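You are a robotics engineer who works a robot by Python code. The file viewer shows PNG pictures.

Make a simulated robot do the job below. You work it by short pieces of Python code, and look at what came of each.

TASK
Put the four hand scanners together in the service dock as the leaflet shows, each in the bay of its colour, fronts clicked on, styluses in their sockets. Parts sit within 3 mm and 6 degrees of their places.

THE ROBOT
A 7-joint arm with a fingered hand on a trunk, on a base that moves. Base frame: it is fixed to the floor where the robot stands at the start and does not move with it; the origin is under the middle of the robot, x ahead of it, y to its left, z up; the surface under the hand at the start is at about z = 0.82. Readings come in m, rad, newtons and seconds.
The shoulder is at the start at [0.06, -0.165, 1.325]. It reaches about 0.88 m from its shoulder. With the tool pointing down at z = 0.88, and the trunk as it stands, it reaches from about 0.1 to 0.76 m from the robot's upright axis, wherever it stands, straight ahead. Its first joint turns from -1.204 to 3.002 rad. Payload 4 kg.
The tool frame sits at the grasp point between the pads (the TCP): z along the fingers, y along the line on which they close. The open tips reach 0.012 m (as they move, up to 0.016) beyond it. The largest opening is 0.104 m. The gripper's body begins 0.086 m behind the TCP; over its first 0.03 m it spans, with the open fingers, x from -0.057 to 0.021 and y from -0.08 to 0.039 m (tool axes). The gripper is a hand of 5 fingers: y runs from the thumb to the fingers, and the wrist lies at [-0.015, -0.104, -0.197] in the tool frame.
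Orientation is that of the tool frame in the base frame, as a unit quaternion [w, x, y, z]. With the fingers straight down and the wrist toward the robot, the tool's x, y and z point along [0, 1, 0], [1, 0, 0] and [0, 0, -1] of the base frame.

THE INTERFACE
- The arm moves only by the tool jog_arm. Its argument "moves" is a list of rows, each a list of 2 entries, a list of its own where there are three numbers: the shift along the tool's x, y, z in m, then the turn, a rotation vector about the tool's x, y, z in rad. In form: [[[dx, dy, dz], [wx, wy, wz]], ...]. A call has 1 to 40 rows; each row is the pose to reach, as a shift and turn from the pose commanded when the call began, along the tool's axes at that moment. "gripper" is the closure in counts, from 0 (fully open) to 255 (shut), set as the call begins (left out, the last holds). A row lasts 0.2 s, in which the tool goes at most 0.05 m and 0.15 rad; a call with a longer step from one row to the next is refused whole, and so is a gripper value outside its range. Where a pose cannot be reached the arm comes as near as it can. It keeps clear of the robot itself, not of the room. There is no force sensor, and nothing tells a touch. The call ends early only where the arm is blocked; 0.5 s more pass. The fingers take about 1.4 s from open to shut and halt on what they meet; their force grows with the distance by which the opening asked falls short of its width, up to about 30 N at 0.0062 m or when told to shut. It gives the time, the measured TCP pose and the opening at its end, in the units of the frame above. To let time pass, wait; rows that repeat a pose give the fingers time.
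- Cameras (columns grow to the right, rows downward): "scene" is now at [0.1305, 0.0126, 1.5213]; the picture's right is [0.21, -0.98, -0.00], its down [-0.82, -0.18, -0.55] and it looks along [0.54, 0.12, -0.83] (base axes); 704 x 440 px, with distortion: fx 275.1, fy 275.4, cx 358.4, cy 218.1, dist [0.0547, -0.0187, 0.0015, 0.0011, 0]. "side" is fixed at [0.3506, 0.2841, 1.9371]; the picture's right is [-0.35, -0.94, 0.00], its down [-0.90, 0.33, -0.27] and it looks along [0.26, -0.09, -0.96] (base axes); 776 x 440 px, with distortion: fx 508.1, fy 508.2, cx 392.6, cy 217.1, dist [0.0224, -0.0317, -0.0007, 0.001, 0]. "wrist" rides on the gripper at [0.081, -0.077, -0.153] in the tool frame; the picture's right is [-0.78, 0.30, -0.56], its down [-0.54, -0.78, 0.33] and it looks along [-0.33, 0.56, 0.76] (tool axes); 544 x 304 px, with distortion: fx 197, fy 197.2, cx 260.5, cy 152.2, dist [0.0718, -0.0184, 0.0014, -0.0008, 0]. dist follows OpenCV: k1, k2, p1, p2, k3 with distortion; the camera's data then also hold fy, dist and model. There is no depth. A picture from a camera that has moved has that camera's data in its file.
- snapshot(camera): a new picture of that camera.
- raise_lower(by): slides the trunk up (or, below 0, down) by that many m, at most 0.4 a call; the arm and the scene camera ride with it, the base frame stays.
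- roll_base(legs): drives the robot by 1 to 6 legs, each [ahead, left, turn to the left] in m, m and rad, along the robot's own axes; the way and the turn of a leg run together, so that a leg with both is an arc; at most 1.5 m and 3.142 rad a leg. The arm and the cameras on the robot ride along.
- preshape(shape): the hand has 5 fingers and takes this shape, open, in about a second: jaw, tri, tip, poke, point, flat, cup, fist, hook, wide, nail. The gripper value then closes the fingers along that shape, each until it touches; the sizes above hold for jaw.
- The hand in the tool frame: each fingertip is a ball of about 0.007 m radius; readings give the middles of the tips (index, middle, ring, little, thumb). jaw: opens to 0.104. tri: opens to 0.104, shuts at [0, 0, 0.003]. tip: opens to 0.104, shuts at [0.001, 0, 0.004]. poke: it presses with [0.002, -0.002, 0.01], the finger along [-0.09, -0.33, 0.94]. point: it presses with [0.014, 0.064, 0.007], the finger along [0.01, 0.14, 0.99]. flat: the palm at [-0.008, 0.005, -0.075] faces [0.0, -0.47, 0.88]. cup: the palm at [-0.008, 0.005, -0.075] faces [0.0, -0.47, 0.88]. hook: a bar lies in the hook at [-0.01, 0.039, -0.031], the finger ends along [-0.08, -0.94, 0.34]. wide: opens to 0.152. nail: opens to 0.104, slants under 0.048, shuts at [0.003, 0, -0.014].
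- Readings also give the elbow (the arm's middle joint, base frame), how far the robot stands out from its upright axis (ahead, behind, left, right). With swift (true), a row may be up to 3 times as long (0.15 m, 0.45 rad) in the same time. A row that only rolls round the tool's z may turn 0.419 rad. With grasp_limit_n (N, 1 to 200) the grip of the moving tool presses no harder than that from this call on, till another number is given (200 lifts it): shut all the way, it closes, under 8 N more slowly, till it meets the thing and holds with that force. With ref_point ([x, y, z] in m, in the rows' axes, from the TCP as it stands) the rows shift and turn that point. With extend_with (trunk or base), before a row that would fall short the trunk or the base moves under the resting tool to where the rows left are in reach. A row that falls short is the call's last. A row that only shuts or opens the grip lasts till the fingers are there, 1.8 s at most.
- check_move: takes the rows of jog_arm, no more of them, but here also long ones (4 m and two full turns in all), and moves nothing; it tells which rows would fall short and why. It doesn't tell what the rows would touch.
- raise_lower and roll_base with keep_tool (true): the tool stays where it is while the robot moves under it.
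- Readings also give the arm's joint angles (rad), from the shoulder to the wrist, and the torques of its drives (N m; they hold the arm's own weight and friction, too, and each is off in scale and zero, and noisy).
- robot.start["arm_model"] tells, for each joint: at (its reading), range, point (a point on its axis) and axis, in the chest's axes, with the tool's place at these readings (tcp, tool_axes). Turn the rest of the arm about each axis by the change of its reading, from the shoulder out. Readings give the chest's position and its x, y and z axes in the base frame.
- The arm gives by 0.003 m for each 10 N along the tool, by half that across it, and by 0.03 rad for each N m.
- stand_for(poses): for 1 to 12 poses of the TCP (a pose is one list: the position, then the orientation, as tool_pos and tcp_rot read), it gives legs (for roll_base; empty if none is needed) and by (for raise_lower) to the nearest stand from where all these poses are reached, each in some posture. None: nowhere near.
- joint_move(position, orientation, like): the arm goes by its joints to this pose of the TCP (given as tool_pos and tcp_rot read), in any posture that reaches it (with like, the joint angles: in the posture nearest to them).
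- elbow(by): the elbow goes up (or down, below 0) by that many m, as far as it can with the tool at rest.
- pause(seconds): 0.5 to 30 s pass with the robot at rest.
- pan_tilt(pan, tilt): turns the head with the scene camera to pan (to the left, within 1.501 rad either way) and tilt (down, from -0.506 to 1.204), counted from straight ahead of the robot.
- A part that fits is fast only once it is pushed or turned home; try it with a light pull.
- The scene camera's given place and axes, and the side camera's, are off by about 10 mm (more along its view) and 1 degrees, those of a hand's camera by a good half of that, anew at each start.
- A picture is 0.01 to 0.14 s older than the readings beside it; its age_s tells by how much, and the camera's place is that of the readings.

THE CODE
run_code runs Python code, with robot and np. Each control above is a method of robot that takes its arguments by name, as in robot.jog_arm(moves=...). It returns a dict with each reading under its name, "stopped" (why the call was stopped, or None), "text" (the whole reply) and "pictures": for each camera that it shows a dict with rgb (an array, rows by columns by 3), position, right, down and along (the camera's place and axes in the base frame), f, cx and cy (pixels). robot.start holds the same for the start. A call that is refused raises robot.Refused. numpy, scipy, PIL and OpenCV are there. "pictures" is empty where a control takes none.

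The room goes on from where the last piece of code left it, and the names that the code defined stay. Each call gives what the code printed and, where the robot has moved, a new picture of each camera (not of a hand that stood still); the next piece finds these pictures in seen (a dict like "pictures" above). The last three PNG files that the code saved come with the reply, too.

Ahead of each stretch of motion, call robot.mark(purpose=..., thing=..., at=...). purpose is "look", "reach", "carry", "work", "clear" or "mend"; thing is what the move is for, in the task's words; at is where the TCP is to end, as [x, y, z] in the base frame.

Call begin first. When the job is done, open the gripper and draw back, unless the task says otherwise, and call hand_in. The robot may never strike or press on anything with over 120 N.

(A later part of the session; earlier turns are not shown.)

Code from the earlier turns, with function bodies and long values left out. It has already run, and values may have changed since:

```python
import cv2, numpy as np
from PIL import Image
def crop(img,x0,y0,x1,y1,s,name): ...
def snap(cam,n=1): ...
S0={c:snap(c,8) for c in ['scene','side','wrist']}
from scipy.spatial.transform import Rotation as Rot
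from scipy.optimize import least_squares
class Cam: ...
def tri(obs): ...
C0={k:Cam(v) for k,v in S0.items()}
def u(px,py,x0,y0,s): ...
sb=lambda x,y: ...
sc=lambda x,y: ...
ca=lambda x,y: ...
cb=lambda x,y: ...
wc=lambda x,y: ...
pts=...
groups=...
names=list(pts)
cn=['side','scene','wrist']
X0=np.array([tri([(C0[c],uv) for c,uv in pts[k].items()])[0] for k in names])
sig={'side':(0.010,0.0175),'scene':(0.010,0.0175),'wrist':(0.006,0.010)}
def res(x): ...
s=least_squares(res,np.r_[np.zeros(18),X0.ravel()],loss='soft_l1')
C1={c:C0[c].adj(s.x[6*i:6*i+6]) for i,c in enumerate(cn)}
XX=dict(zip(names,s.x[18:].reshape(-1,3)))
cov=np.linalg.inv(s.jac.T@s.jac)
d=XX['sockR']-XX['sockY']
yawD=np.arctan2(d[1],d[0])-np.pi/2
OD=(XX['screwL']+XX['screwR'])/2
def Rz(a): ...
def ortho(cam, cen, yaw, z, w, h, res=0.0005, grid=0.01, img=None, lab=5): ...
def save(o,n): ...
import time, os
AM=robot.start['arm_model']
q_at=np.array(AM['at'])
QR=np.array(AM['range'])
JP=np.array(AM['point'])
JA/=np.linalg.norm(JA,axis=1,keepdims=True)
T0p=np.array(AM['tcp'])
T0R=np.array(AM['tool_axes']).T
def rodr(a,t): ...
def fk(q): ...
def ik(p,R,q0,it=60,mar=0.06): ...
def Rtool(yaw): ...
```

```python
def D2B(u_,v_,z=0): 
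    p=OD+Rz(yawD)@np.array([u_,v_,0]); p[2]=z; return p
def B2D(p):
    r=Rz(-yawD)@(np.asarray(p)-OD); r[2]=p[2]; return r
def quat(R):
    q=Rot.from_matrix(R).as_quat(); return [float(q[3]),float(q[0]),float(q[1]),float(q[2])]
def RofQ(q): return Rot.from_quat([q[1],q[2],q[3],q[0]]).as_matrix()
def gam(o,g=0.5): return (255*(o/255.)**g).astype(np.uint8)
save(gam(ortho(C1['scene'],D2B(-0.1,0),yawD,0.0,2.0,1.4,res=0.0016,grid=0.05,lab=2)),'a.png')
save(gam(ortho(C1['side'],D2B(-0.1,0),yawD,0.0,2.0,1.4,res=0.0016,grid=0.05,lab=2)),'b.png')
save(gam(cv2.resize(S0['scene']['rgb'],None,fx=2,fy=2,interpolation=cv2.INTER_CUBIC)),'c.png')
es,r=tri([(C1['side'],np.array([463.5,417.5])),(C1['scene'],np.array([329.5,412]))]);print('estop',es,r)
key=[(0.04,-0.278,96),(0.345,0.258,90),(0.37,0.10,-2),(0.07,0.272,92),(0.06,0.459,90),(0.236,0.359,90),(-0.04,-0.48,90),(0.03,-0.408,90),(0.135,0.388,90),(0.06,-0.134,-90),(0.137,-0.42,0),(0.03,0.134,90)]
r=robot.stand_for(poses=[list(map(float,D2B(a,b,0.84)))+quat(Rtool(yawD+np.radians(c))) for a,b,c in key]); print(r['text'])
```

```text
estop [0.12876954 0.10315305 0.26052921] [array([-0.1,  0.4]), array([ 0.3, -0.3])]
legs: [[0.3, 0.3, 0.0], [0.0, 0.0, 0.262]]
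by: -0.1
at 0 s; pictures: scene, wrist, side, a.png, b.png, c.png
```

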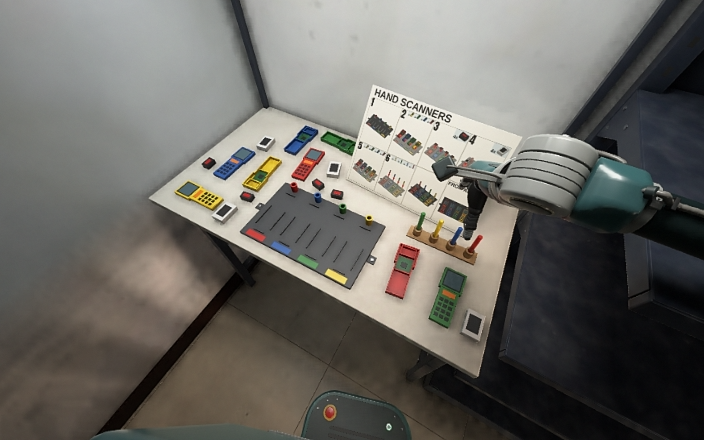

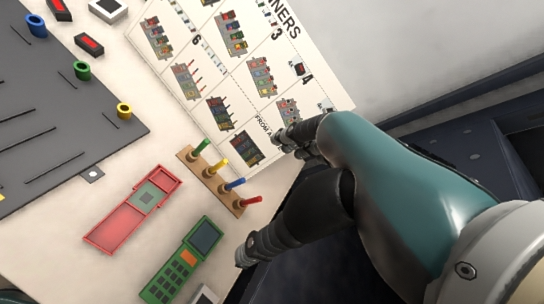

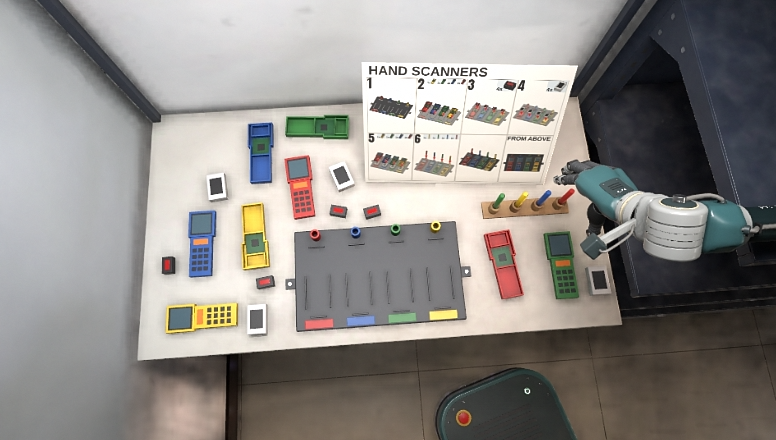

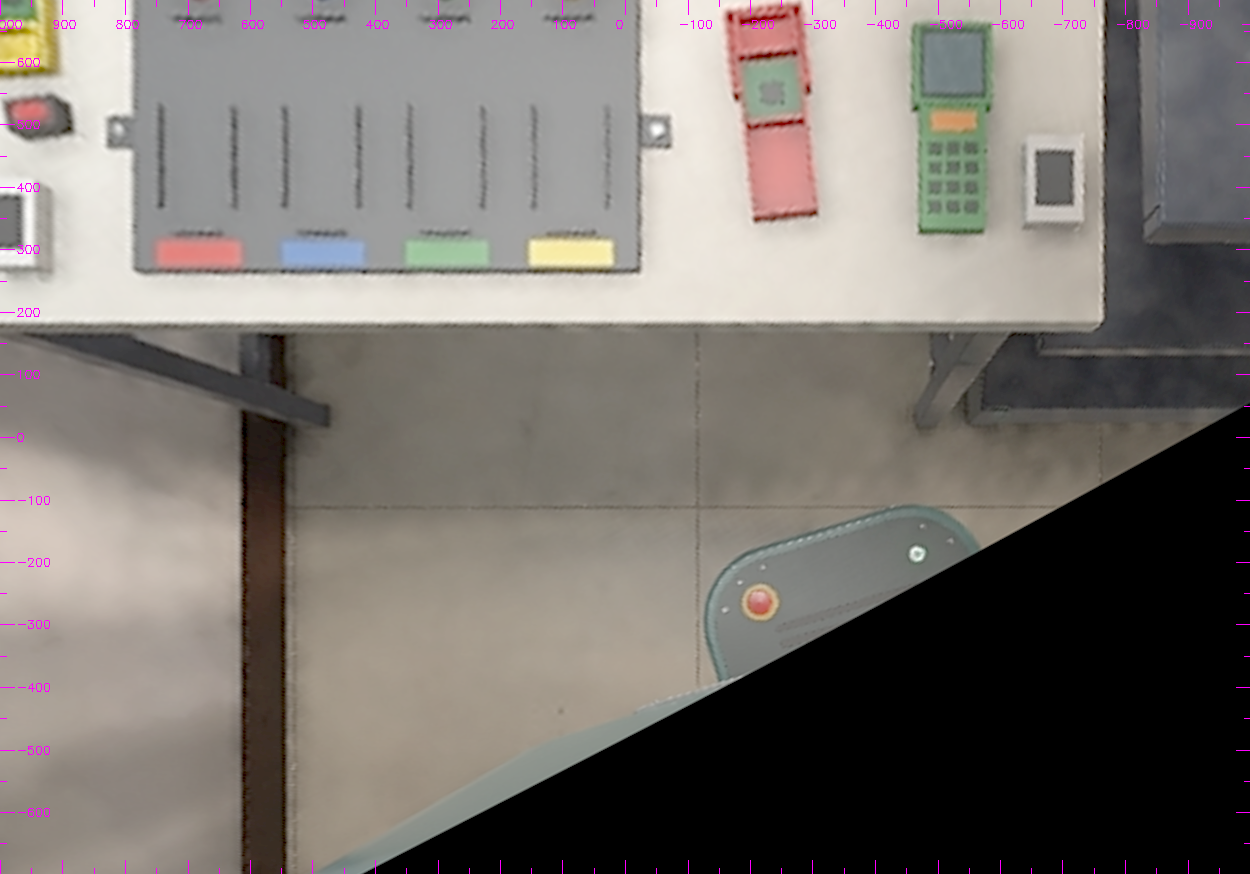

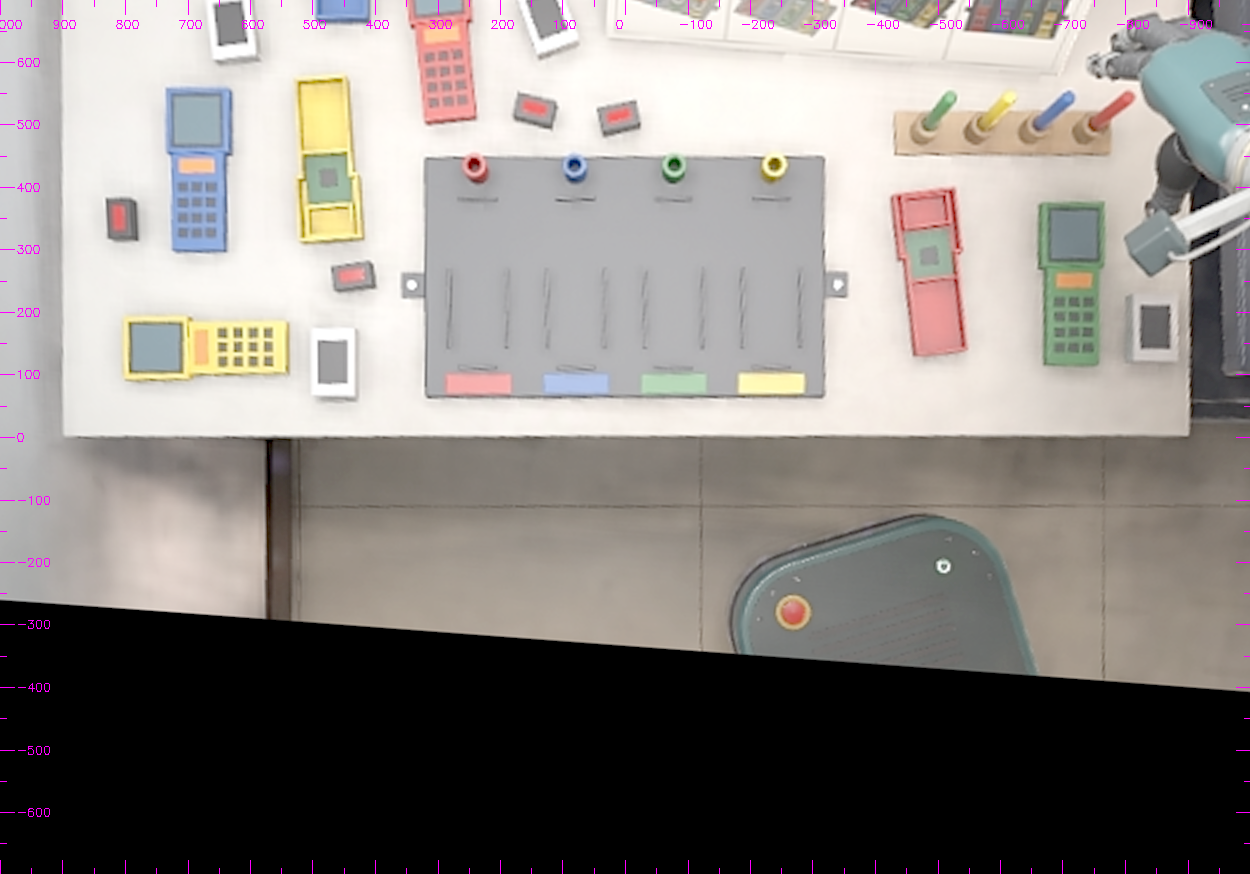

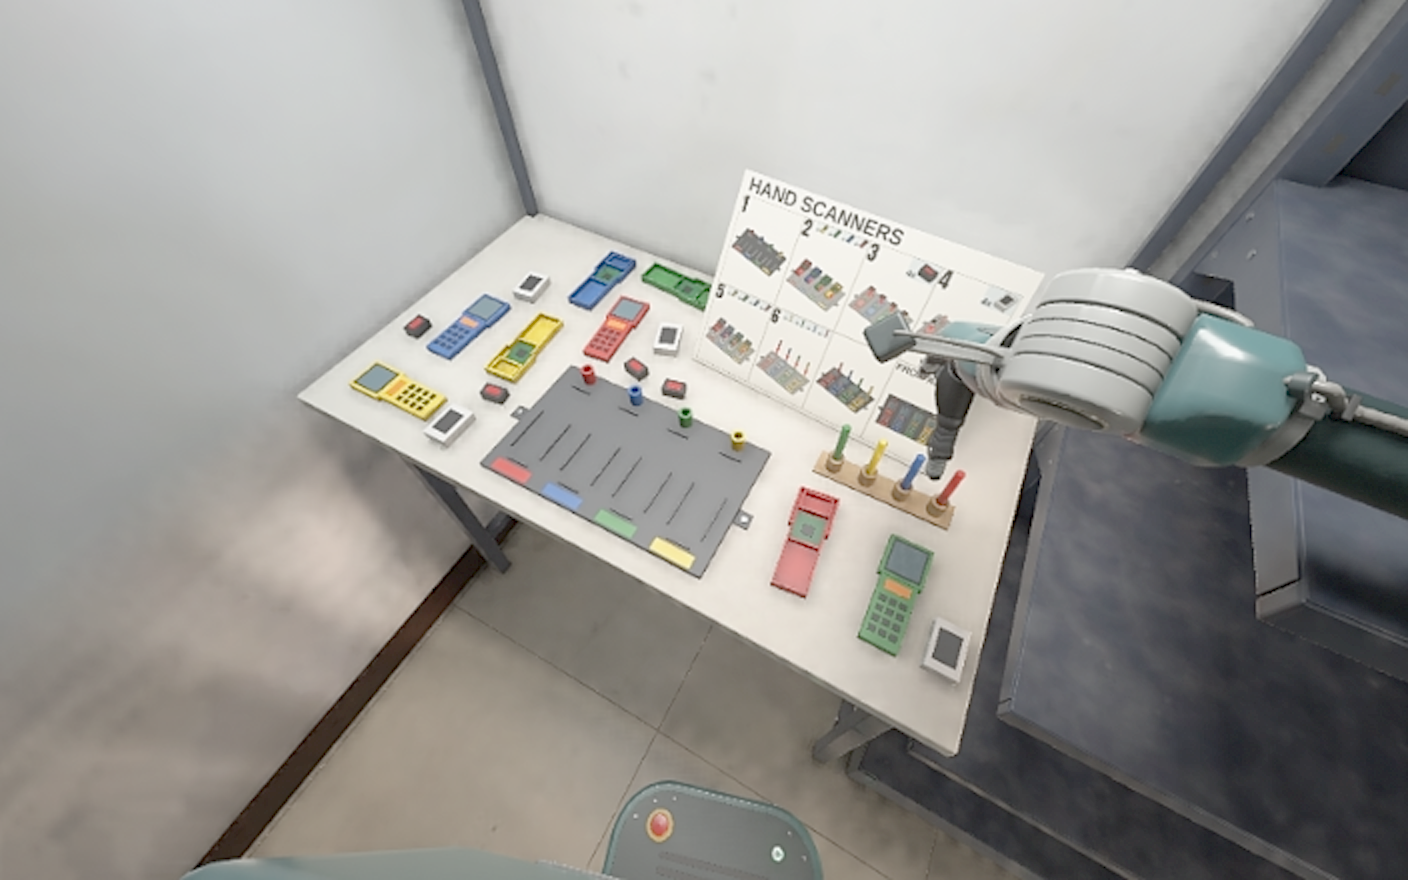

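```python
def selfmotion(p,R,seeds):
    out=[]
    for q0 in seeds:
        q,ok=ik(p,R,q0,80,mar=0.03)
        if ok: out.append(q)
    return out
def margin(q):
    m=np.minimum(q-QR[:,0],QR[:,1]-q); m[3]=min(q[3]-0.25,QR[3,1]-q[3]); 
    return min(m.min(),abs(q[5])-0.1 if q[5]<0 else -1)
def best_posture(p,R,ch,q0=None,n=25):
    q,ok=ik(p,R,q_at if q0 is None else q0,100,mar=0.02)
    if not ok:
        for s_ in ([0.5,1.2,-1,1.5,0,-1,0],[1,1,-1.5,1,1.5,-1,2],[1,1,-1,1.5,-1,-1,-1]):
            q,ok=ik(p,R,s_,100,mar=0.02)
            if ok and q[5]<0:break
        if not ok: return -1,None
    def sc(q):
        P=fk(q)[2]; e=P[3]
        return min(margin(q),(e[2]+ch-1.02)*5,(np.hypot(e[0],e[1])-0.24)*5)
    b=(sc(q),q)
    for sg in(1,-1):
        qq=q.copy();prev=None
        for k in range(n):
            pp,RR,P,A=fk(qq);J=np.r_[np.cross(A,pp-P).T,A.T];nv=np.linalg.svd(J)[2][-1]
            nv=nv*np.sign(nv@prev) if prev is not None else nv*sg
            prev=nv
            q2,ok=ik(p,R,qq+0.2*nv,6,mar=0.0)
            if not ok or np.linalg.norm(q2-qq)<0.05:break
            qq=q2;s_=sc(qq)
            if s_>b[0]:b=(s_,qq)
    return b
tasks={'redB':(0.04,-0.278,96),'bluB':(0.345,0.258,90),'grnB':(0.37,0.10,-2),'yelB':(0.085,0.272,92),'bayR':(0.03,0.134,90),'bayY-':(0.06,-0.134,-90),'bayY':(0.03,-0.134,90),'m1':(0.06,0.459,90),'b1':(0.236,0.359,95),'b1_0':(0.236,0.359,5),'b4':(-0.04,-0.48,90),'b4_0':(-0.04,-0.48,0),'grnF':(0.03,-0.408,90),'bluF':(0.135,0.388,90),'yelF':(-0.06,0.43,2),'sty':(0.137,-0.42,0),'batY':(-0.04,-0.134,90)}
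def evalstand(su,sv,h,ch):
    o={}
    for k,(a,b,c) in tasks.items():
        d=Rz(-np.radians(h))@np.array([a-su,b-sv,0]);d[2]=0.84-ch
        o[k]=best_posture(d,Rtool(np.radians(c-h)),ch,n=12)[0]
    return o
t=time.time()
print(' '*26,' '.join('%5s'%k for k in tasks))
for su,sv,h,ch in [(-0.39,0.04,35,1.325),(-0.39,0.04,35,1.23),(-0.37,0.04,35,1.23),(-0.37,0.0,45,1.23),(-0.36,0.05,25,1.23),(-0.35,0.05,35,1.25),(-0.37,0.15,45,1.25),(-0.39,-0.1,30,1.28),(-0.39,0,20,1.25)]:
    o=evalstand(su,sv,h,ch); print('%-26s'%str((su,sv,h,ch)),' '.join('%5.2f'%v for v in o.values()))
print(time.time()-t)
```

```text
redB  bluB  grnB  yelB  bayR bayY-  bayY    m1    b1  b1_0    b4  b4_0  grnF  bluF  yelF   sty  batY
(-0.39, 0.04, 35, 1.325)   -1.00 -1.00  0.67  0.55  0.55  0.18 -1.00  0.54 -1.00  0.57 -1.00 -1.00 -1.00  0.57  0.36 -1.00 -1.00
(-0.39, 0.04, 35, 1.23)     0.44 -1.00  0.71  0.55  0.42  0.11  0.50  0.53  0.48  0.68  0.33 -1.00 -1.00  0.55  0.35 -1.00 -1.00
(-0.37, 0.04, 35, 1.23)    -1.00  0.10  0.72  0.54  0.36  0.08  0.47  0.52  0.63  0.69  0.31 -1.00  0.36  0.54  0.32 -1.00 -1.00
(-0.37, 0.0, 45, 1.23)     -1.00  0.27  0.77  0.54  0.33 -0.50 -1.00  0.52  0.61  0.70 -1.00 -1.00 -1.00  0.52  0.39 -1.00 -1.00
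(-0.36, 0.05, 25, 1.23)     0.49 -1.00  0.72  0.51  0.40  0.07  0.48  0.51  0.50  0.55  0.37 -1.00  0.35  0.55  0.20 -1.00  0.31
(-0.35, 0.05, 35, 1.25)    -1.00  0.35  0.79  0.52  0.34  0.07 -1.00  0.54  0.61  0.72 -1.00 -1.00 -1.00  0.55  0.30 -1.00 -1.00
(-0.37, 0.15, 45, 1.25)    -1.00  0.59  0.73  0.53  0.18  0.21 -1.00  0.56  0.63  0.76 -1.00 -1.00 -1.00  0.56  0.32 -1.00 -1.00
(-0.39, -0.1, 30, 1.28)     0.44 -1.00  0.21  0.53  0.55 -0.49  0.51 -1.00 -1.00 -1.00 -1.00  0.24 -1.00 -1.00 -1.00  0.32  0.33
(-0.39, 0, 20, 1.25)        0.49 -1.00  0.52  0.55  0.53  0.05  0.56  0.16 -1.00  0.02  0.27 -1.00  0.31  0.34 -1.00  0.20  0.34
16.308096647262573
at 0 s; pictures: none, as the robot has not moved
```

```python
def margin(q):
    m=np.minimum(q-QR[:,0],QR[:,1]-q); m[3]=min(q[3]-0.25,QR[3,1]-q[3]); return m.min()
print(' '*26,' '.join('%5s'%k for k in tasks))
for su,sv,h,ch in [(-0.39,0.04,35,1.325),(-0.39,0.04,35,1.23),(-0.37,0.04,35,1.23),(-0.37,0.0,45,1.23),(-0.36,0.05,25,1.23),(-0.35,0.05,35,1.25),(-0.36,0.07,32,1.23),(-0.37,0.15,45,1.25),(-0.39,-0.1,30,1.28),(-0.39,0,20,1.25)]:
    o=evalstand(su,sv,h,ch); print('%-26s'%str((su,sv,h,ch)),' '.join('%5.2f'%v for v in o.values()))
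su,sv,h,ch=(-0.36,0.07,32,1.23)
for k,(a,b,c) in tasks.items():
    d=Rz(-np.radians(h))@np.array([a-su,b-sv,0]);d[2]=0.84-ch
    s_,q=best_posture(d,Rtool(np.radians(c-h)),ch,n=12)
    if q is not None:
        e=Rz(np.radians(h))@fk(q)[2][3]+[su,sv,ch]; print(k,np.round(q,2),'elbow',e.round(2))
```

```text
redB  bluB  grnB  yelB  bayR bayY-  bayY    m1    b1  b1_0    b4  b4_0  grnF  bluF  yelF   sty  batY
(-0.39, 0.04, 35, 1.325)    0.92 -1.00  0.67  0.83  0.64  0.18  0.75  0.62 -1.00  0.57  0.38  0.08  0.64  0.73  0.36  0.93  0.58
(-0.39, 0.04, 35, 1.23)     0.44 -1.00  0.71  0.72  0.42  0.11  0.53  0.65  0.48  0.68  0.33  0.62  0.78  0.68  0.35  0.66  0.35
(-0.37, 0.04, 35, 1.23)     0.64  0.10  0.72  0.72  0.36  0.08  0.48  0.64  0.63  0.69  0.31  0.51  0.36  0.68  0.32  0.64  0.31
(-0.37, 0.0, 45, 1.23)      0.60  0.27  0.77  0.72  0.33 -0.50  0.41  0.67  0.66  0.70  0.44  0.03  0.71  0.68  0.39  0.62  0.25
(-0.36, 0.05, 25, 1.23)     0.49 -1.00  0.72  0.69  0.40  0.07  0.48  0.51  0.50  0.55  0.37  0.66  0.35  0.66  0.20  0.69  0.31
(-0.35, 0.05, 35, 1.25)     0.68  0.35  0.79  0.70  0.34  0.07  0.48  0.70  0.71  0.72  0.51  0.12  0.78  0.72  0.30  0.70  0.33
(-0.36, 0.07, 32, 1.23)     0.43  0.31  0.72  0.68  0.33  0.11  0.51  0.65  0.68  0.69  0.33  0.68  0.36  0.69  0.32  0.67  0.34
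(-0.37, 0.15, 45, 1.25)     0.65  0.59  0.91  0.53  0.33  0.21  0.66  0.76  0.78  0.76 -1.00  0.04 -1.00  0.80  0.32  0.24  0.65
(-0.39, -0.1, 30, 1.28)     0.44 -1.00  0.21  0.68  0.76 -0.49  0.51 -1.00 -1.00 -1.00  0.76  0.24  0.81 -1.00 -1.00  0.71  0.33
(-0.39, 0, 20, 1.25)        0.49 -1.00  0.52  0.67  0.63  0.05  0.56  0.16 -1.00  0.02  0.27  0.62  0.31  0.34 -1.00  0.85  0.36
redB [ 1.41  2.04 -2.13  1.59  2.41 -1.06 -2.07] elbow [-0.18 -0.37  1.24]
bluB [ 1.23  0.5  -1.46  0.56  2.09 -0.98 -1.24] elbow [ 0.1  -0.01  1.13]
grnB [ 1.27  0.93 -1.71  1.34  0.78 -0.93  1.4 ] elbow [ 0.09 -0.15  1.16]
yelB [ 1.33  0.86 -1.86  1.83  1.27 -0.52  0.02] elbow [ 0.1  -0.12  1.17]
bayR [ 1.45  1.26 -2.15  2.19  1.   -0.4   0.13] elbow [ 0.04 -0.24  1.21]
bayY- [-0.18  1.36 -0.41  2.21  0.86 -1.87  2.89] elbow [-0.05 -0.32  1.15]
bayY [ 1.23  1.96 -2.03  2.    2.29 -0.61 -1.66] elbow [-0.15 -0.37  1.26]
m1 [ 1.33  0.33 -1.81  1.4   1.26 -0.59  0.21] elbow [0.09 0.05 1.15]
b1 [ 1.37  0.48 -1.86  0.99  2.18 -0.67 -0.93] elbow [0.11 0.01 1.16]
b1_0 [ 1.36  0.37 -1.84  1.29  0.77 -1.19  1.7 ] elbow [0.1  0.04 1.16]
b4 [ 1.92  2.23 -2.16  0.88  2.06 -1.66 -2.38] elbow [-0.23 -0.37  1.15]
b4_0 [-0.32  1.78 -1.88  1.53  1.76  1.16  0.59] elbow [-0.04 -0.32  1.28]
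grnF [ 1.99  2.21 -2.17  1.12  2.03 -1.55 -2.12] elbow [-0.22 -0.37  1.14]
bluF [ 1.34  0.52 -1.81  1.4   1.52 -0.55 -0.15] elbow [ 0.11 -0.01  1.16]
yelF [ 1.34 -0.09 -1.93  1.59  0.85 -1.68  2.34] elbow [0.03 0.18 1.15]
sty [ 0.08  1.9  -1.6   1.49  1.48  0.48  0.74] elbow [-0.06 -0.32  1.32]
batY [-0.23  2.01 -1.2   2.17  0.78  0.45 -0.07] elbow [-0.03 -0.28  1.35]
at 0 s; pictures: none, as the robot has not moved
```

```python
from scipy.spatial.transform import Slerp
import pickle
a_=snap('wrist');b_=snap('wrist');print('frame diff',np.abs(a_['rgb'].astype(int)-b_['rgb']).mean())
print(robot.start['tool_pos'],robot.start['tcp_rot'])
class St: pass
st=St(); st.r=robot.start; st.p=np.array(robot.start['tool_pos'],float); st.R=RofQ(robot.start['tcp_rot'])
LOG=[]
def meas(r=None):
    r=r or st.r; return np.array(r['tool_pos'],float),RofQ(r['tcp_rot'])
def yawof(R): return np.degrees(np.arctan2(R[1,1],R[0,1])-yawD)
def record(tag,n=4):
    e=dict(tag=tag,r={k:v for k,v in st.r.items() if k!='pictures'},cmd=(st.p.copy(),st.R.copy()),pics={c:snap(c,n) for c in['wrist','side','scene']})
    LOG.append(e); return len(LOG)-1
def report():
    p,R=meas(); r=st.r
    print('t=%.1f'%r['clock'],'stopped',r['stopped'],'| dock',np.round(B2D(p)*1000,1),'yaw %.2f'%yawof(R),'err mm',np.round(Rz(-yawD)@(p-st.p)*1000,1),'rot err deg',np.round(np.degrees(Rz(-yawD)@Rot.from_matrix(R@st.R.T).as_rotvec()),2),'gap',r['finger_gap'])
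    print('  q',r['joint angles'],'tau',r['joint torques'],'elbow',np.round(B2D(np.array(r['elbow'])),3))
def plan(wps,v=0.045,w=0.135,blend=0.03,vend=0.008,acc=0.016,start=None):
    # wps: list of (p,R); rounded corners, eased speed; returns absolute poses, one per row
    P=[st.p if start is None else start[0]]+[np.array(a,float) for a,b in wps]; Rs=[st.R if start is None else start[1]]+[b for a,b in wps]
    ang=[Rot.from_matrix(Rs[i].T@Rs[i+1]).magnitude() for i in range(len(wps))]
    L=[max(np.linalg.norm(P[i+1]-P[i]),ang[i]*v/w,1e-6) for i in range(len(wps))]
    S=np.r_[0,np.cumsum(L)]; sl=Slerp(S,Rot.from_matrix(Rs)); P=np.array(P)
    lin=lambda s:np.array([np.interp(s,S,P[:,k]) for k in range(3)])
    def pos(s):
        for i in range(1,len(S)-1):
            b=min(blend,L[i-1]/2,L[i]/2)
            if abs(s-S[i])<b:
                t=(s-S[i]+b)/(2*b); return (1-t)**2*lin(S[i]-b)+2*t*(1-t)*P[i]+t*t*lin(S[i]+b)
        return lin(s)
    for n in range(1,200):
        steps=np.array([min(v,acc*(k+1),vend+acc*(n-1-k)) for k in range(n)])
        if steps.sum()>=S[-1]-1e-9:break
    ss=np.minimum(np.cumsum(steps)*S[-1]/steps.sum(),S[-1])
    return [(pos(s),sl(s).as_matrix()) for s in ss]
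def rows_of(poses): return [[[float(x) for x in st.R.T@(p-st.p)],[float(x) for x in Rot.from_matrix(st.R.T@R).as_rotvec()]] for p,R in poses]
def run(poses,quiet=False,**kw):
    for i in range(0,len(poses),40):
        ch=poses[i:i+40]
        r=robot.jog_arm(moves=rows_of(ch),**kw); st.r=r; kw={}
        if r['stopped']:
            print('STOPPED',r['text']); st.p,st.R=meas(); break
        st.p,st.R=np.array(ch[-1][0],float),ch[-1][1]
    if not quiet: report()
    return r
def chk(poses):
    r=robot.check_move(moves=rows_of(poses[:40])); print(r['text']); return r
def PD(u_,v_,z,psi): return (D2B(u_,v_,z),Rtool(yawD+np.radians(psi)))
def mark(purpose,thing,p): robot.mark(purpose=purpose,thing=thing,at=[float(x) for x in p])
def G(wd): return int(round(255*(1-wd/0.104)))
record('start',8)
print(B2D(st.p),yawof(st.R))
ps=plan([PD(0.04,-0.30,0.99,55)]); chk(ps+plan([PD(0.04,-0.278,0.90,96),PD(0.04,-0.278,0.845,96)],start=ps[-1]))
mark('reach','red back',D2B(0.04,-0.278,0.845))
run(ps,gripper=G(0.076)); print(st.r['text']); record('app1')
```

```text
frame diff 9.306088348168215
[0.4859, -0.1258, 1.1002] [-0.001, 0.707, 0.707, 0.0]
[ 0.05102984 -0.35130339  1.1002    ] 16.507190993142363
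every row is in reach
fingertips at the last pose, as now bent (base frame): [[0.5, 0.007, 0.842], [0.517, 0.005, 0.841], [0.534, 0.002, 0.845], [0.548, -0.003, 0.864], [0.485, -0.109, 0.843]]
STOPPED clock: 2.3
tool_pos: [0.4913, -0.1032, 1.0545]
tcp_rot: [0.003, 0.593, 0.805, 0.003]
finger_gap: 0.075
shape: jaw
fingertips: [[0.0069, 0.0448, 0.0041], [-0.0112, 0.0444, 0.003], [-0.0263, 0.0454, -0.0002], [-0.0419, 0.0437, -0.0131], [0.0001, -0.0457, 0.0028]]
joint angles: [1.375, 0.981, -1.585, 2.183, 0.813, -1.121, 1.061]
joint torques: [10.96, 0.12, 5.1, 0.51, -0.88, 0.37, 0.0]
elbow: [0.259, -0.4376, 1.2825]
joints allow a turn about the tool's z of: [1.92, -3.84]
trunk travel left (down, up): [-0.818, 0.092]
robot x, y, heading: [-0.0036, 0.0004, 0.002]
stands out: [0.567, 0.24, 0.24, 0.503]
chest position: [0.0017, -0.0039, 1.3227]
chest axes: [[1.0, -0.0003, -0.0022], [0.0003, 1.0, 0.0027], [0.0022, -0.0027, 1.0]]
head pan, tilt: [0.215, 0.984]
stopped in row 5: the arm was blocked; the commanded pose is now the measured one
t=2.3 stopped stopped in row 5: the arm was blocked; the commanded pose is now the measured one | dock [  49.8 -328.1 1054.5] yaw 33.75 err mm [0. 0. 0.] rot err deg [0. 0. 0.] gap 0.075
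  q [1.375, 0.981, -1.585, 2.183, 0.813, -1.121, 1.061] tau [10.96, 0.12, 5.1, 0.51, -0.88, 0.37, 0.0] elbow [-0.078 -0.715  1.282]
clock: 2.3
tool_pos: [0.4913, -0.1032, 1.0545]
tcp_rot: [0.003, 0.593, 0.805, 0.003]
finger_gap: 0.075
shape: jaw
fingertips: [[0.0069, 0.0448, 0.0041], [-0.0112, 0.0444, 0.003], [-0.0263, 0.0454, -0.0002], [-0.0419, 0.0437, -0.0131], [0.0001, -0.0457, 0.0028]]
joint angles: [1.375, 0.981, -1.585, 2.183, 0.813, -1.121, 1.061]
joint torques: [10.96, 0.12, 5.1, 0.51, -0.88, 0.37, 0.0]
elbow: [0.259, -0.4376, 1.2825]
joints allow a turn about the tool's z of: [1.92, -3.84]
trunk travel left (down, up): [-0.818, 0.092]
robot x, y, heading: [-0.0036, 0.0004, 0.002]
stands out: [0.567, 0.24, 0.24, 0.503]
chest position: [0.0017, -0.0039, 1.3227]
chest axes: [[1.0, -0.0003, -0.0022], [0.0003, 1.0, 0.0027], [0.0022, -0.0027, 1.0]]
head pan, tilt: [0.215, 0.984]
stopped in row 5: the arm was blocked; the commanded pose is now the measured one
at 2 s; pictures: scene, wrist, side
```

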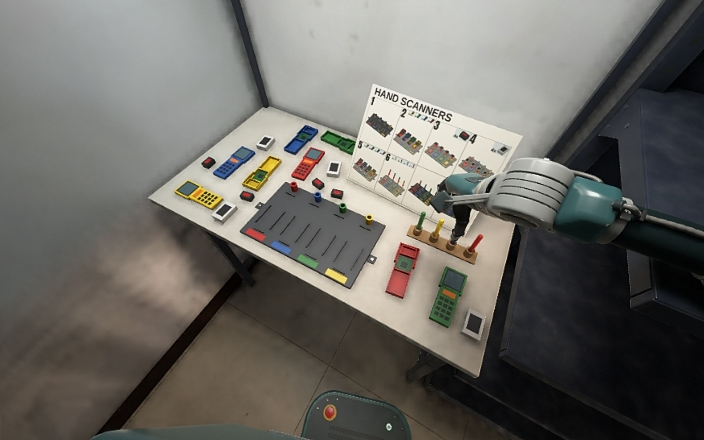

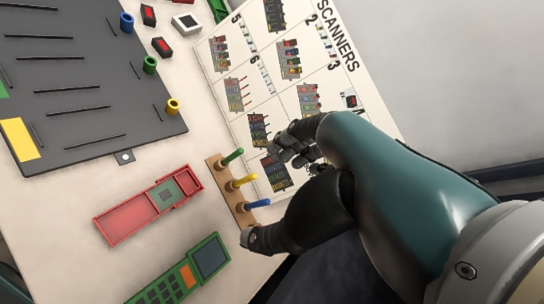

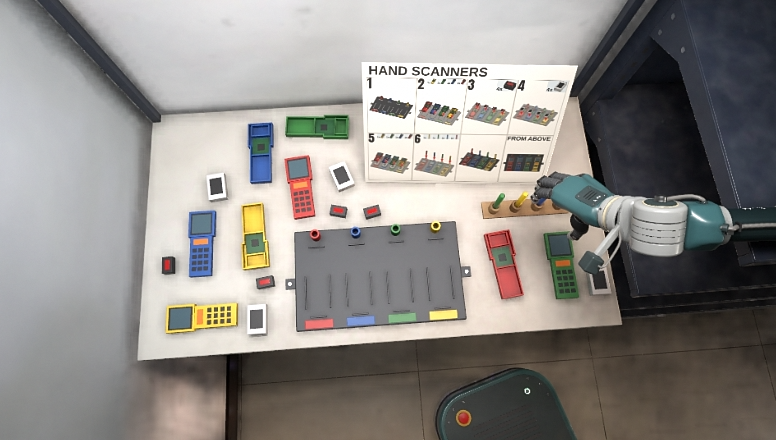

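```python
e=LOG[-1]
crop(gam(S0['side']['rgb'],0.45),560,0,776,440,3,'a.png')
crop(gam(S0['scene']['rgb'],0.45),440,0,704,440,3,'b.png')
crop(gam(e['pics']['scene']['rgb'],0.45),440,0,704,440,3,'c.png')
print(np.array(robot.start['joint torques'])-np.array(st.r['joint torques']))
```

```text
[ 0.26 -0.01 -0.14 -0.28 -0.08 -0.12 -0.03]
at 2 s; pictures: a.png, b.png, c.png
```

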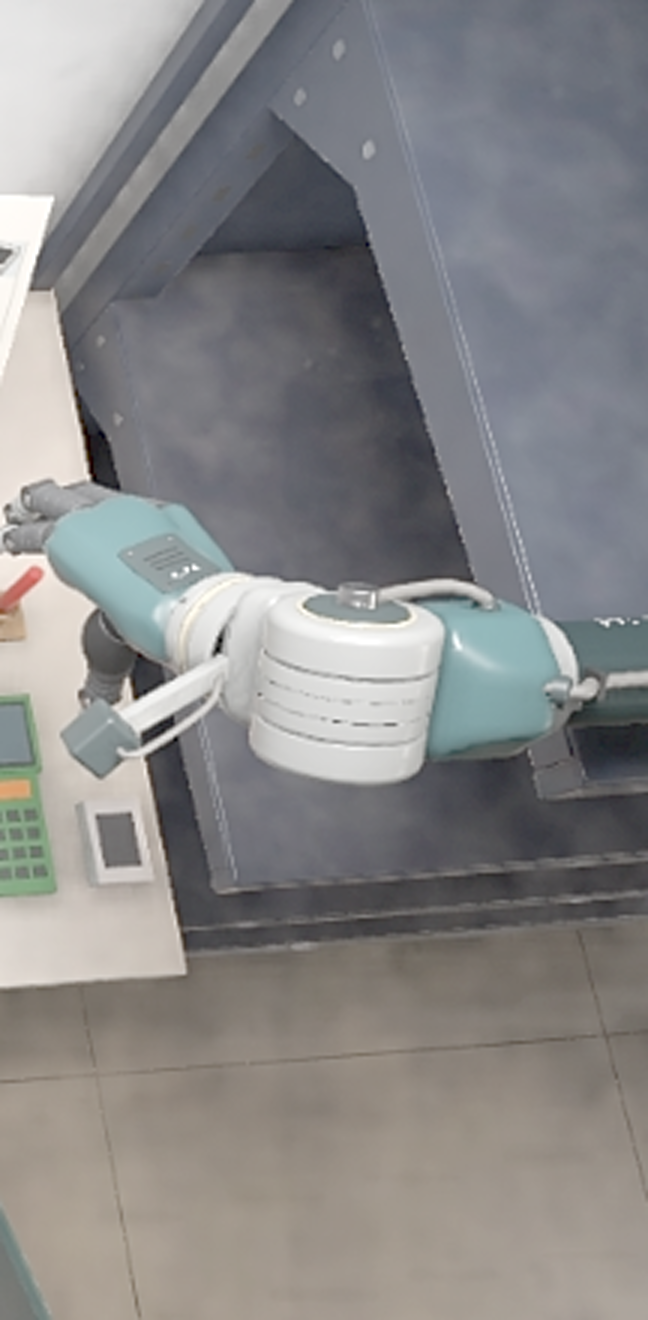

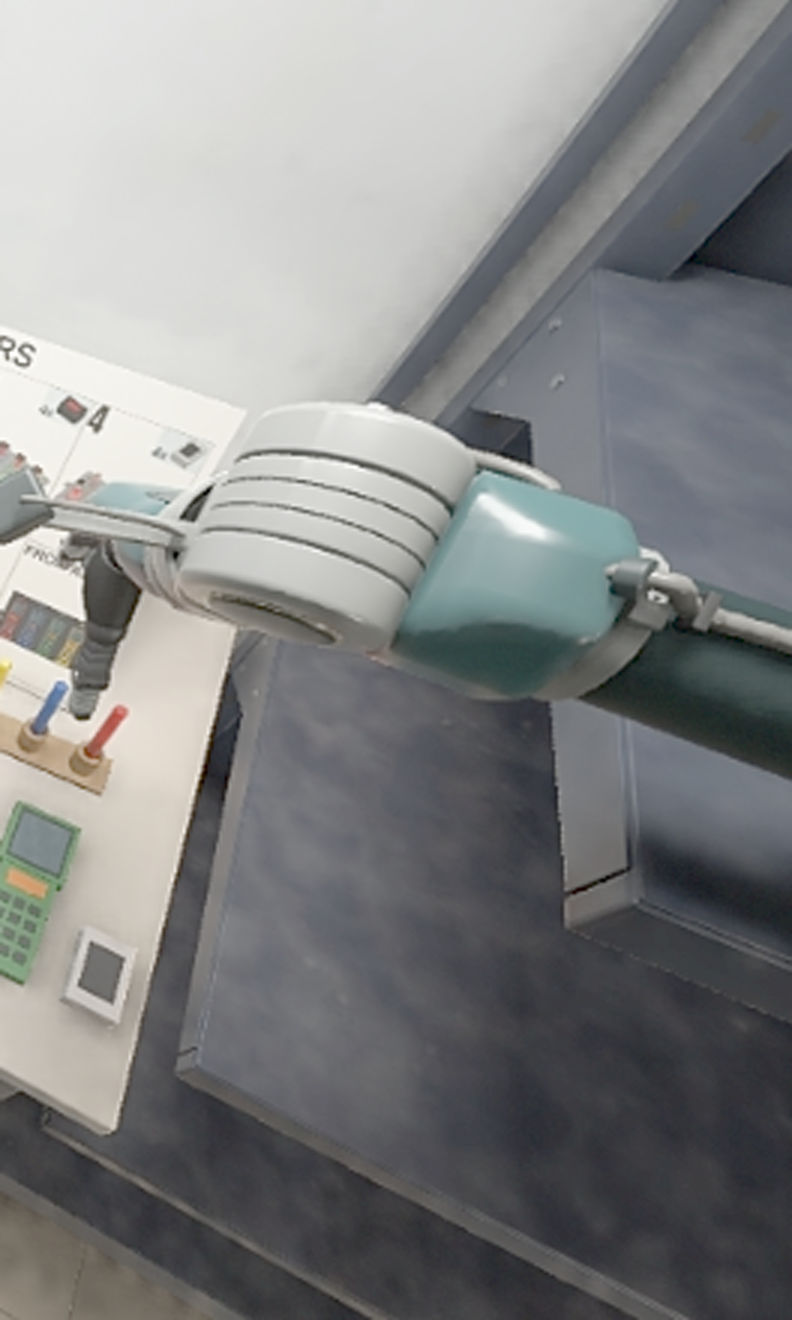

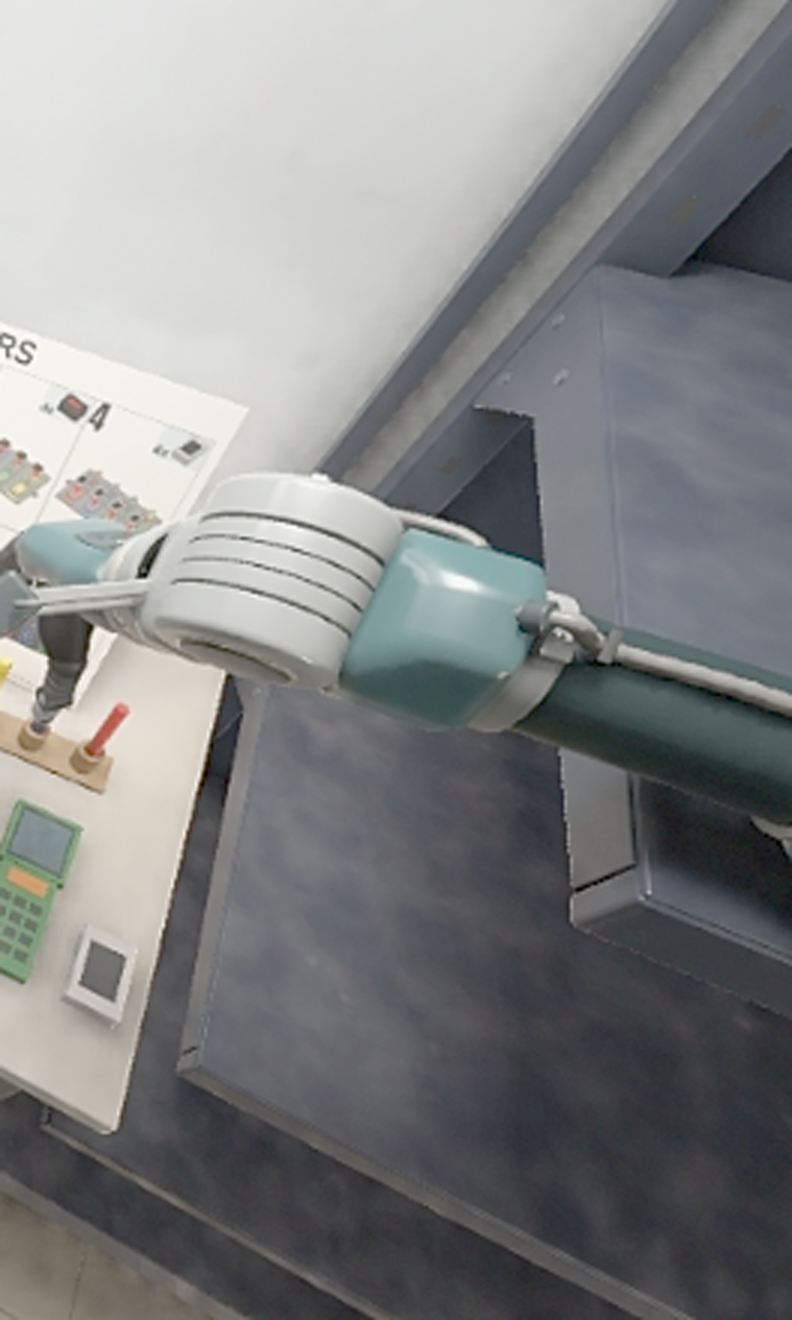

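```python
sa=lambda x,y:u(x,y,560,0,3); sb2=lambda x,y:u(x,y,440,0,3)
for n,a,b in [('upper shelf front-left bottom',sa(541,798),sb2(567,926)),('upper top',sa(580,787),sb2(637,903)),('bolt',sa(338,49),sb2(556,324)),('bolt2',sa(368,149),sb2(558,382)),('mid shelf corner',sa(232,888),sb2(195,1070))]:
    X,r=tri([(C1['side'],a),(C1['scene'],b)]);print(n,B2D(X).round(3),r)
def armpts(r,q=None):
    Rc=np.array(r['chest axes']).T; pc=np.array(r['chest position'])
    p,R,P,A=fk(np.array(r['joint angles']) if q is None else q); return np.array([B2D(pc+Rc@x) for x in list(P)+[p]])
print(armpts(st.r).round(3))
print(robot.start['stands out'])
```

```text
upper shelf front-left bottom [-0.084 -0.548  1.19 ] [array([ 0.3, -0.1]), array([-0.5, -0.1])]
upper top [-0.084 -0.548  1.219] [array([ 0.9, -0.1]), array([-1.6, -0.2])]
bolt [ 0.363 -0.547  1.191] [array([ 0.4, -0.2]), array([-0.5,  0.1])]
bolt2 [ 0.294 -0.547  1.192] [array([ 0.2, -0.1]), array([-0.3,  0.1])]
mid shelf corner [-0.082 -0.551  0.856] [array([ 0.6, -0.3]), array([-0.7,  0. ])]
[[-0.367 -0.443  1.323]
 [-0.347 -0.51   1.323]
 [-0.27  -0.576  1.312]
 [-0.077 -0.714  1.282]
 [-0.05  -0.613  1.27 ]
 [-0.034 -0.397  1.252]
 [-0.006 -0.379  1.209]
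 [ 0.046 -0.326  1.056]]
[0.562, 0.24, 0.24, 0.505]
at 2 s; pictures: none, as the robot has not moved
```

```python
def base(r):
    st.r=r; st.p,st.R=meas(); print(r['stopped'],r['robot x, y, heading'],r['chest position']); report()
mark('mend','forearm clear of the shelf',st.p+[0,0,0.03])
base(robot.raise_lower(by=0.03))
x,y,h=st.r['robot x, y, heading']; tg=D2B(-0.36,0.07); dl=Rz(-h)@(tg-[x,y,0]); dh=np.radians(32)+yawD-h
mark('reach','service dock and backs',D2B(0.114,0.245,1.085))
base(robot.roll_base(legs=[[float(dl[0]),float(dl[1]),0.0],[0.0,0.0,float(dh)]]))
base(robot.pan_tilt(pan=-0.6,tilt=1.1))
record('stand',8)
```

```text
None [-0.0034, 0.0002, 0.002] [0.0033, -0.0037, 1.3541]
t=3.3 stopped None | dock [  51.7 -327.  1085.3] yaw 33.75 err mm [0. 0. 0.] rot err deg [0. 0. 0.] gap 0.075
  q [1.372, 0.979, -1.581, 2.183, 0.812, -1.122, 1.061] tau [11.71, 0.96, 5.4, 1.23, -0.69, 0.35, -0.06] elbow [-0.075 -0.711  1.312]
None [0.2117, 0.3951, 0.266] [0.2185, 0.3916, 1.3539]
t=7.1 stopped None | dock [ 114.9  243.6 1086.8] yaw 49.28 err mm [0. 0. 0.] rot err deg [0. 0. 0.] gap 0.075
  q [1.374, 0.981, -1.581, 2.183, 0.812, -1.124, 1.061] tau [11.02, 0.05, 4.98, 0.58, -0.79, 0.48, -0.02] elbow [ 0.098 -0.159  1.311]
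None [0.2118, 0.3952, 0.266] [0.2188, 0.3921, 1.3539]
t=8.7 stopped None | dock [ 115.6  244.3 1085.8] yaw 49.28 err mm [0. 0. 0.] rot err deg [0. 0. 0.] gap 0.075
  q [1.374, 0.979, -1.581, 2.183, 0.812, -1.124, 1.061] tau [11.66, 0.65, 5.14, 0.89, -0.82, 0.46, -0.04] elbow [ 0.098 -0.16   1.313]
at 9 s; pictures: scene, wrist, side
```

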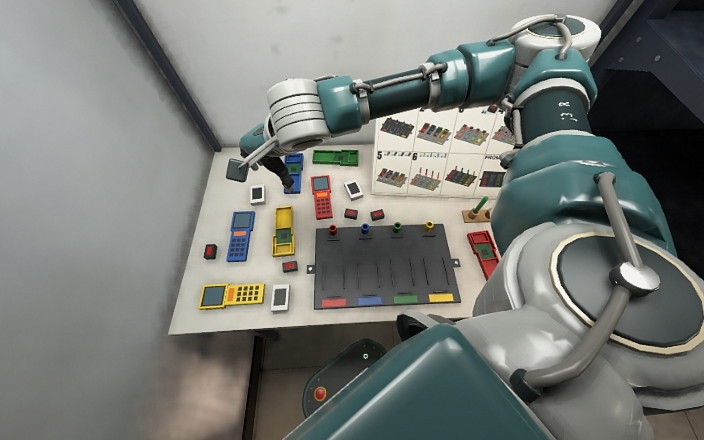

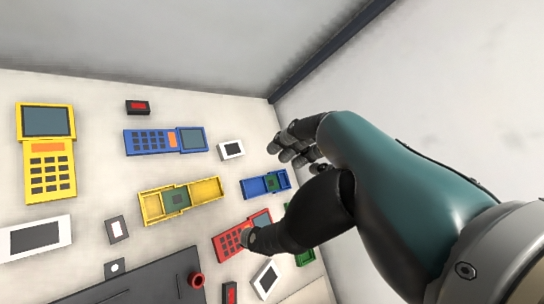

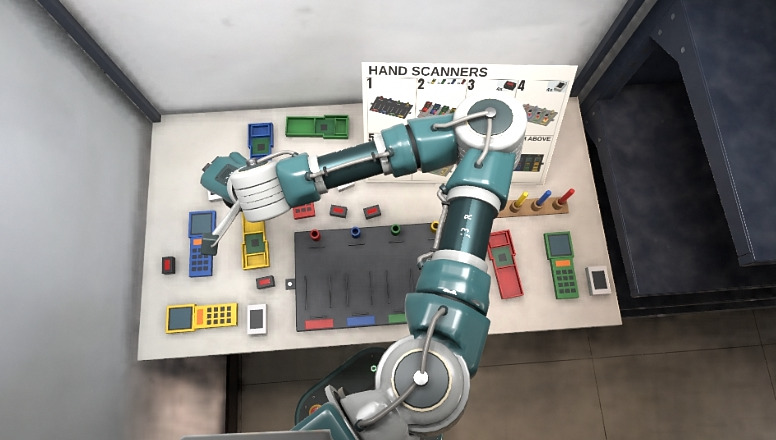

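```python
for e in LOG:
    p,R=meas(e['r']); c=Cam(e['pics']['wrist']); print(e['tag'],(R.T@(c.C-p)*1000).round(2),np.degrees(Rot.from_matrix(R.T@c.R).as_rotvec()).round(2))
for i in range(3):
    w=robot.snapshot(camera='wrist')['pictures']['wrist']; print(w['position'],w['right'])
print(seen['wrist']['position'])
e=LOG[-1]
crop(e['pics']['wrist']['rgb'],0,80,330,304,5,'a.png')
crop(LOG[1]['pics']['wrist']['rgb'],0,0,330,304,5,'b.png')
crop(e['pics']['scene']['rgb'],190,135,500,320,5,'c.png')
```

```text
start [  83.22  -76.62 -152.47] [-38.76  38.6  143.67]
app1 [  82.01  -76.33 -153.95] [-38.66  38.62 143.49]
stand [  82.04  -76.89 -152.43] [-38.5   38.61 143.45]
[0.6067 0.4539 1.2374] [ 0.6658 -0.492   0.561 ]
[0.6067 0.4539 1.2374] [ 0.6658 -0.492   0.561 ]
[0.6067 0.4539 1.2374] [ 0.6658 -0.492   0.561 ]
[0.6067 0.4539 1.2374]
at 9 s; pictures: a.png, b.png, c.png
```

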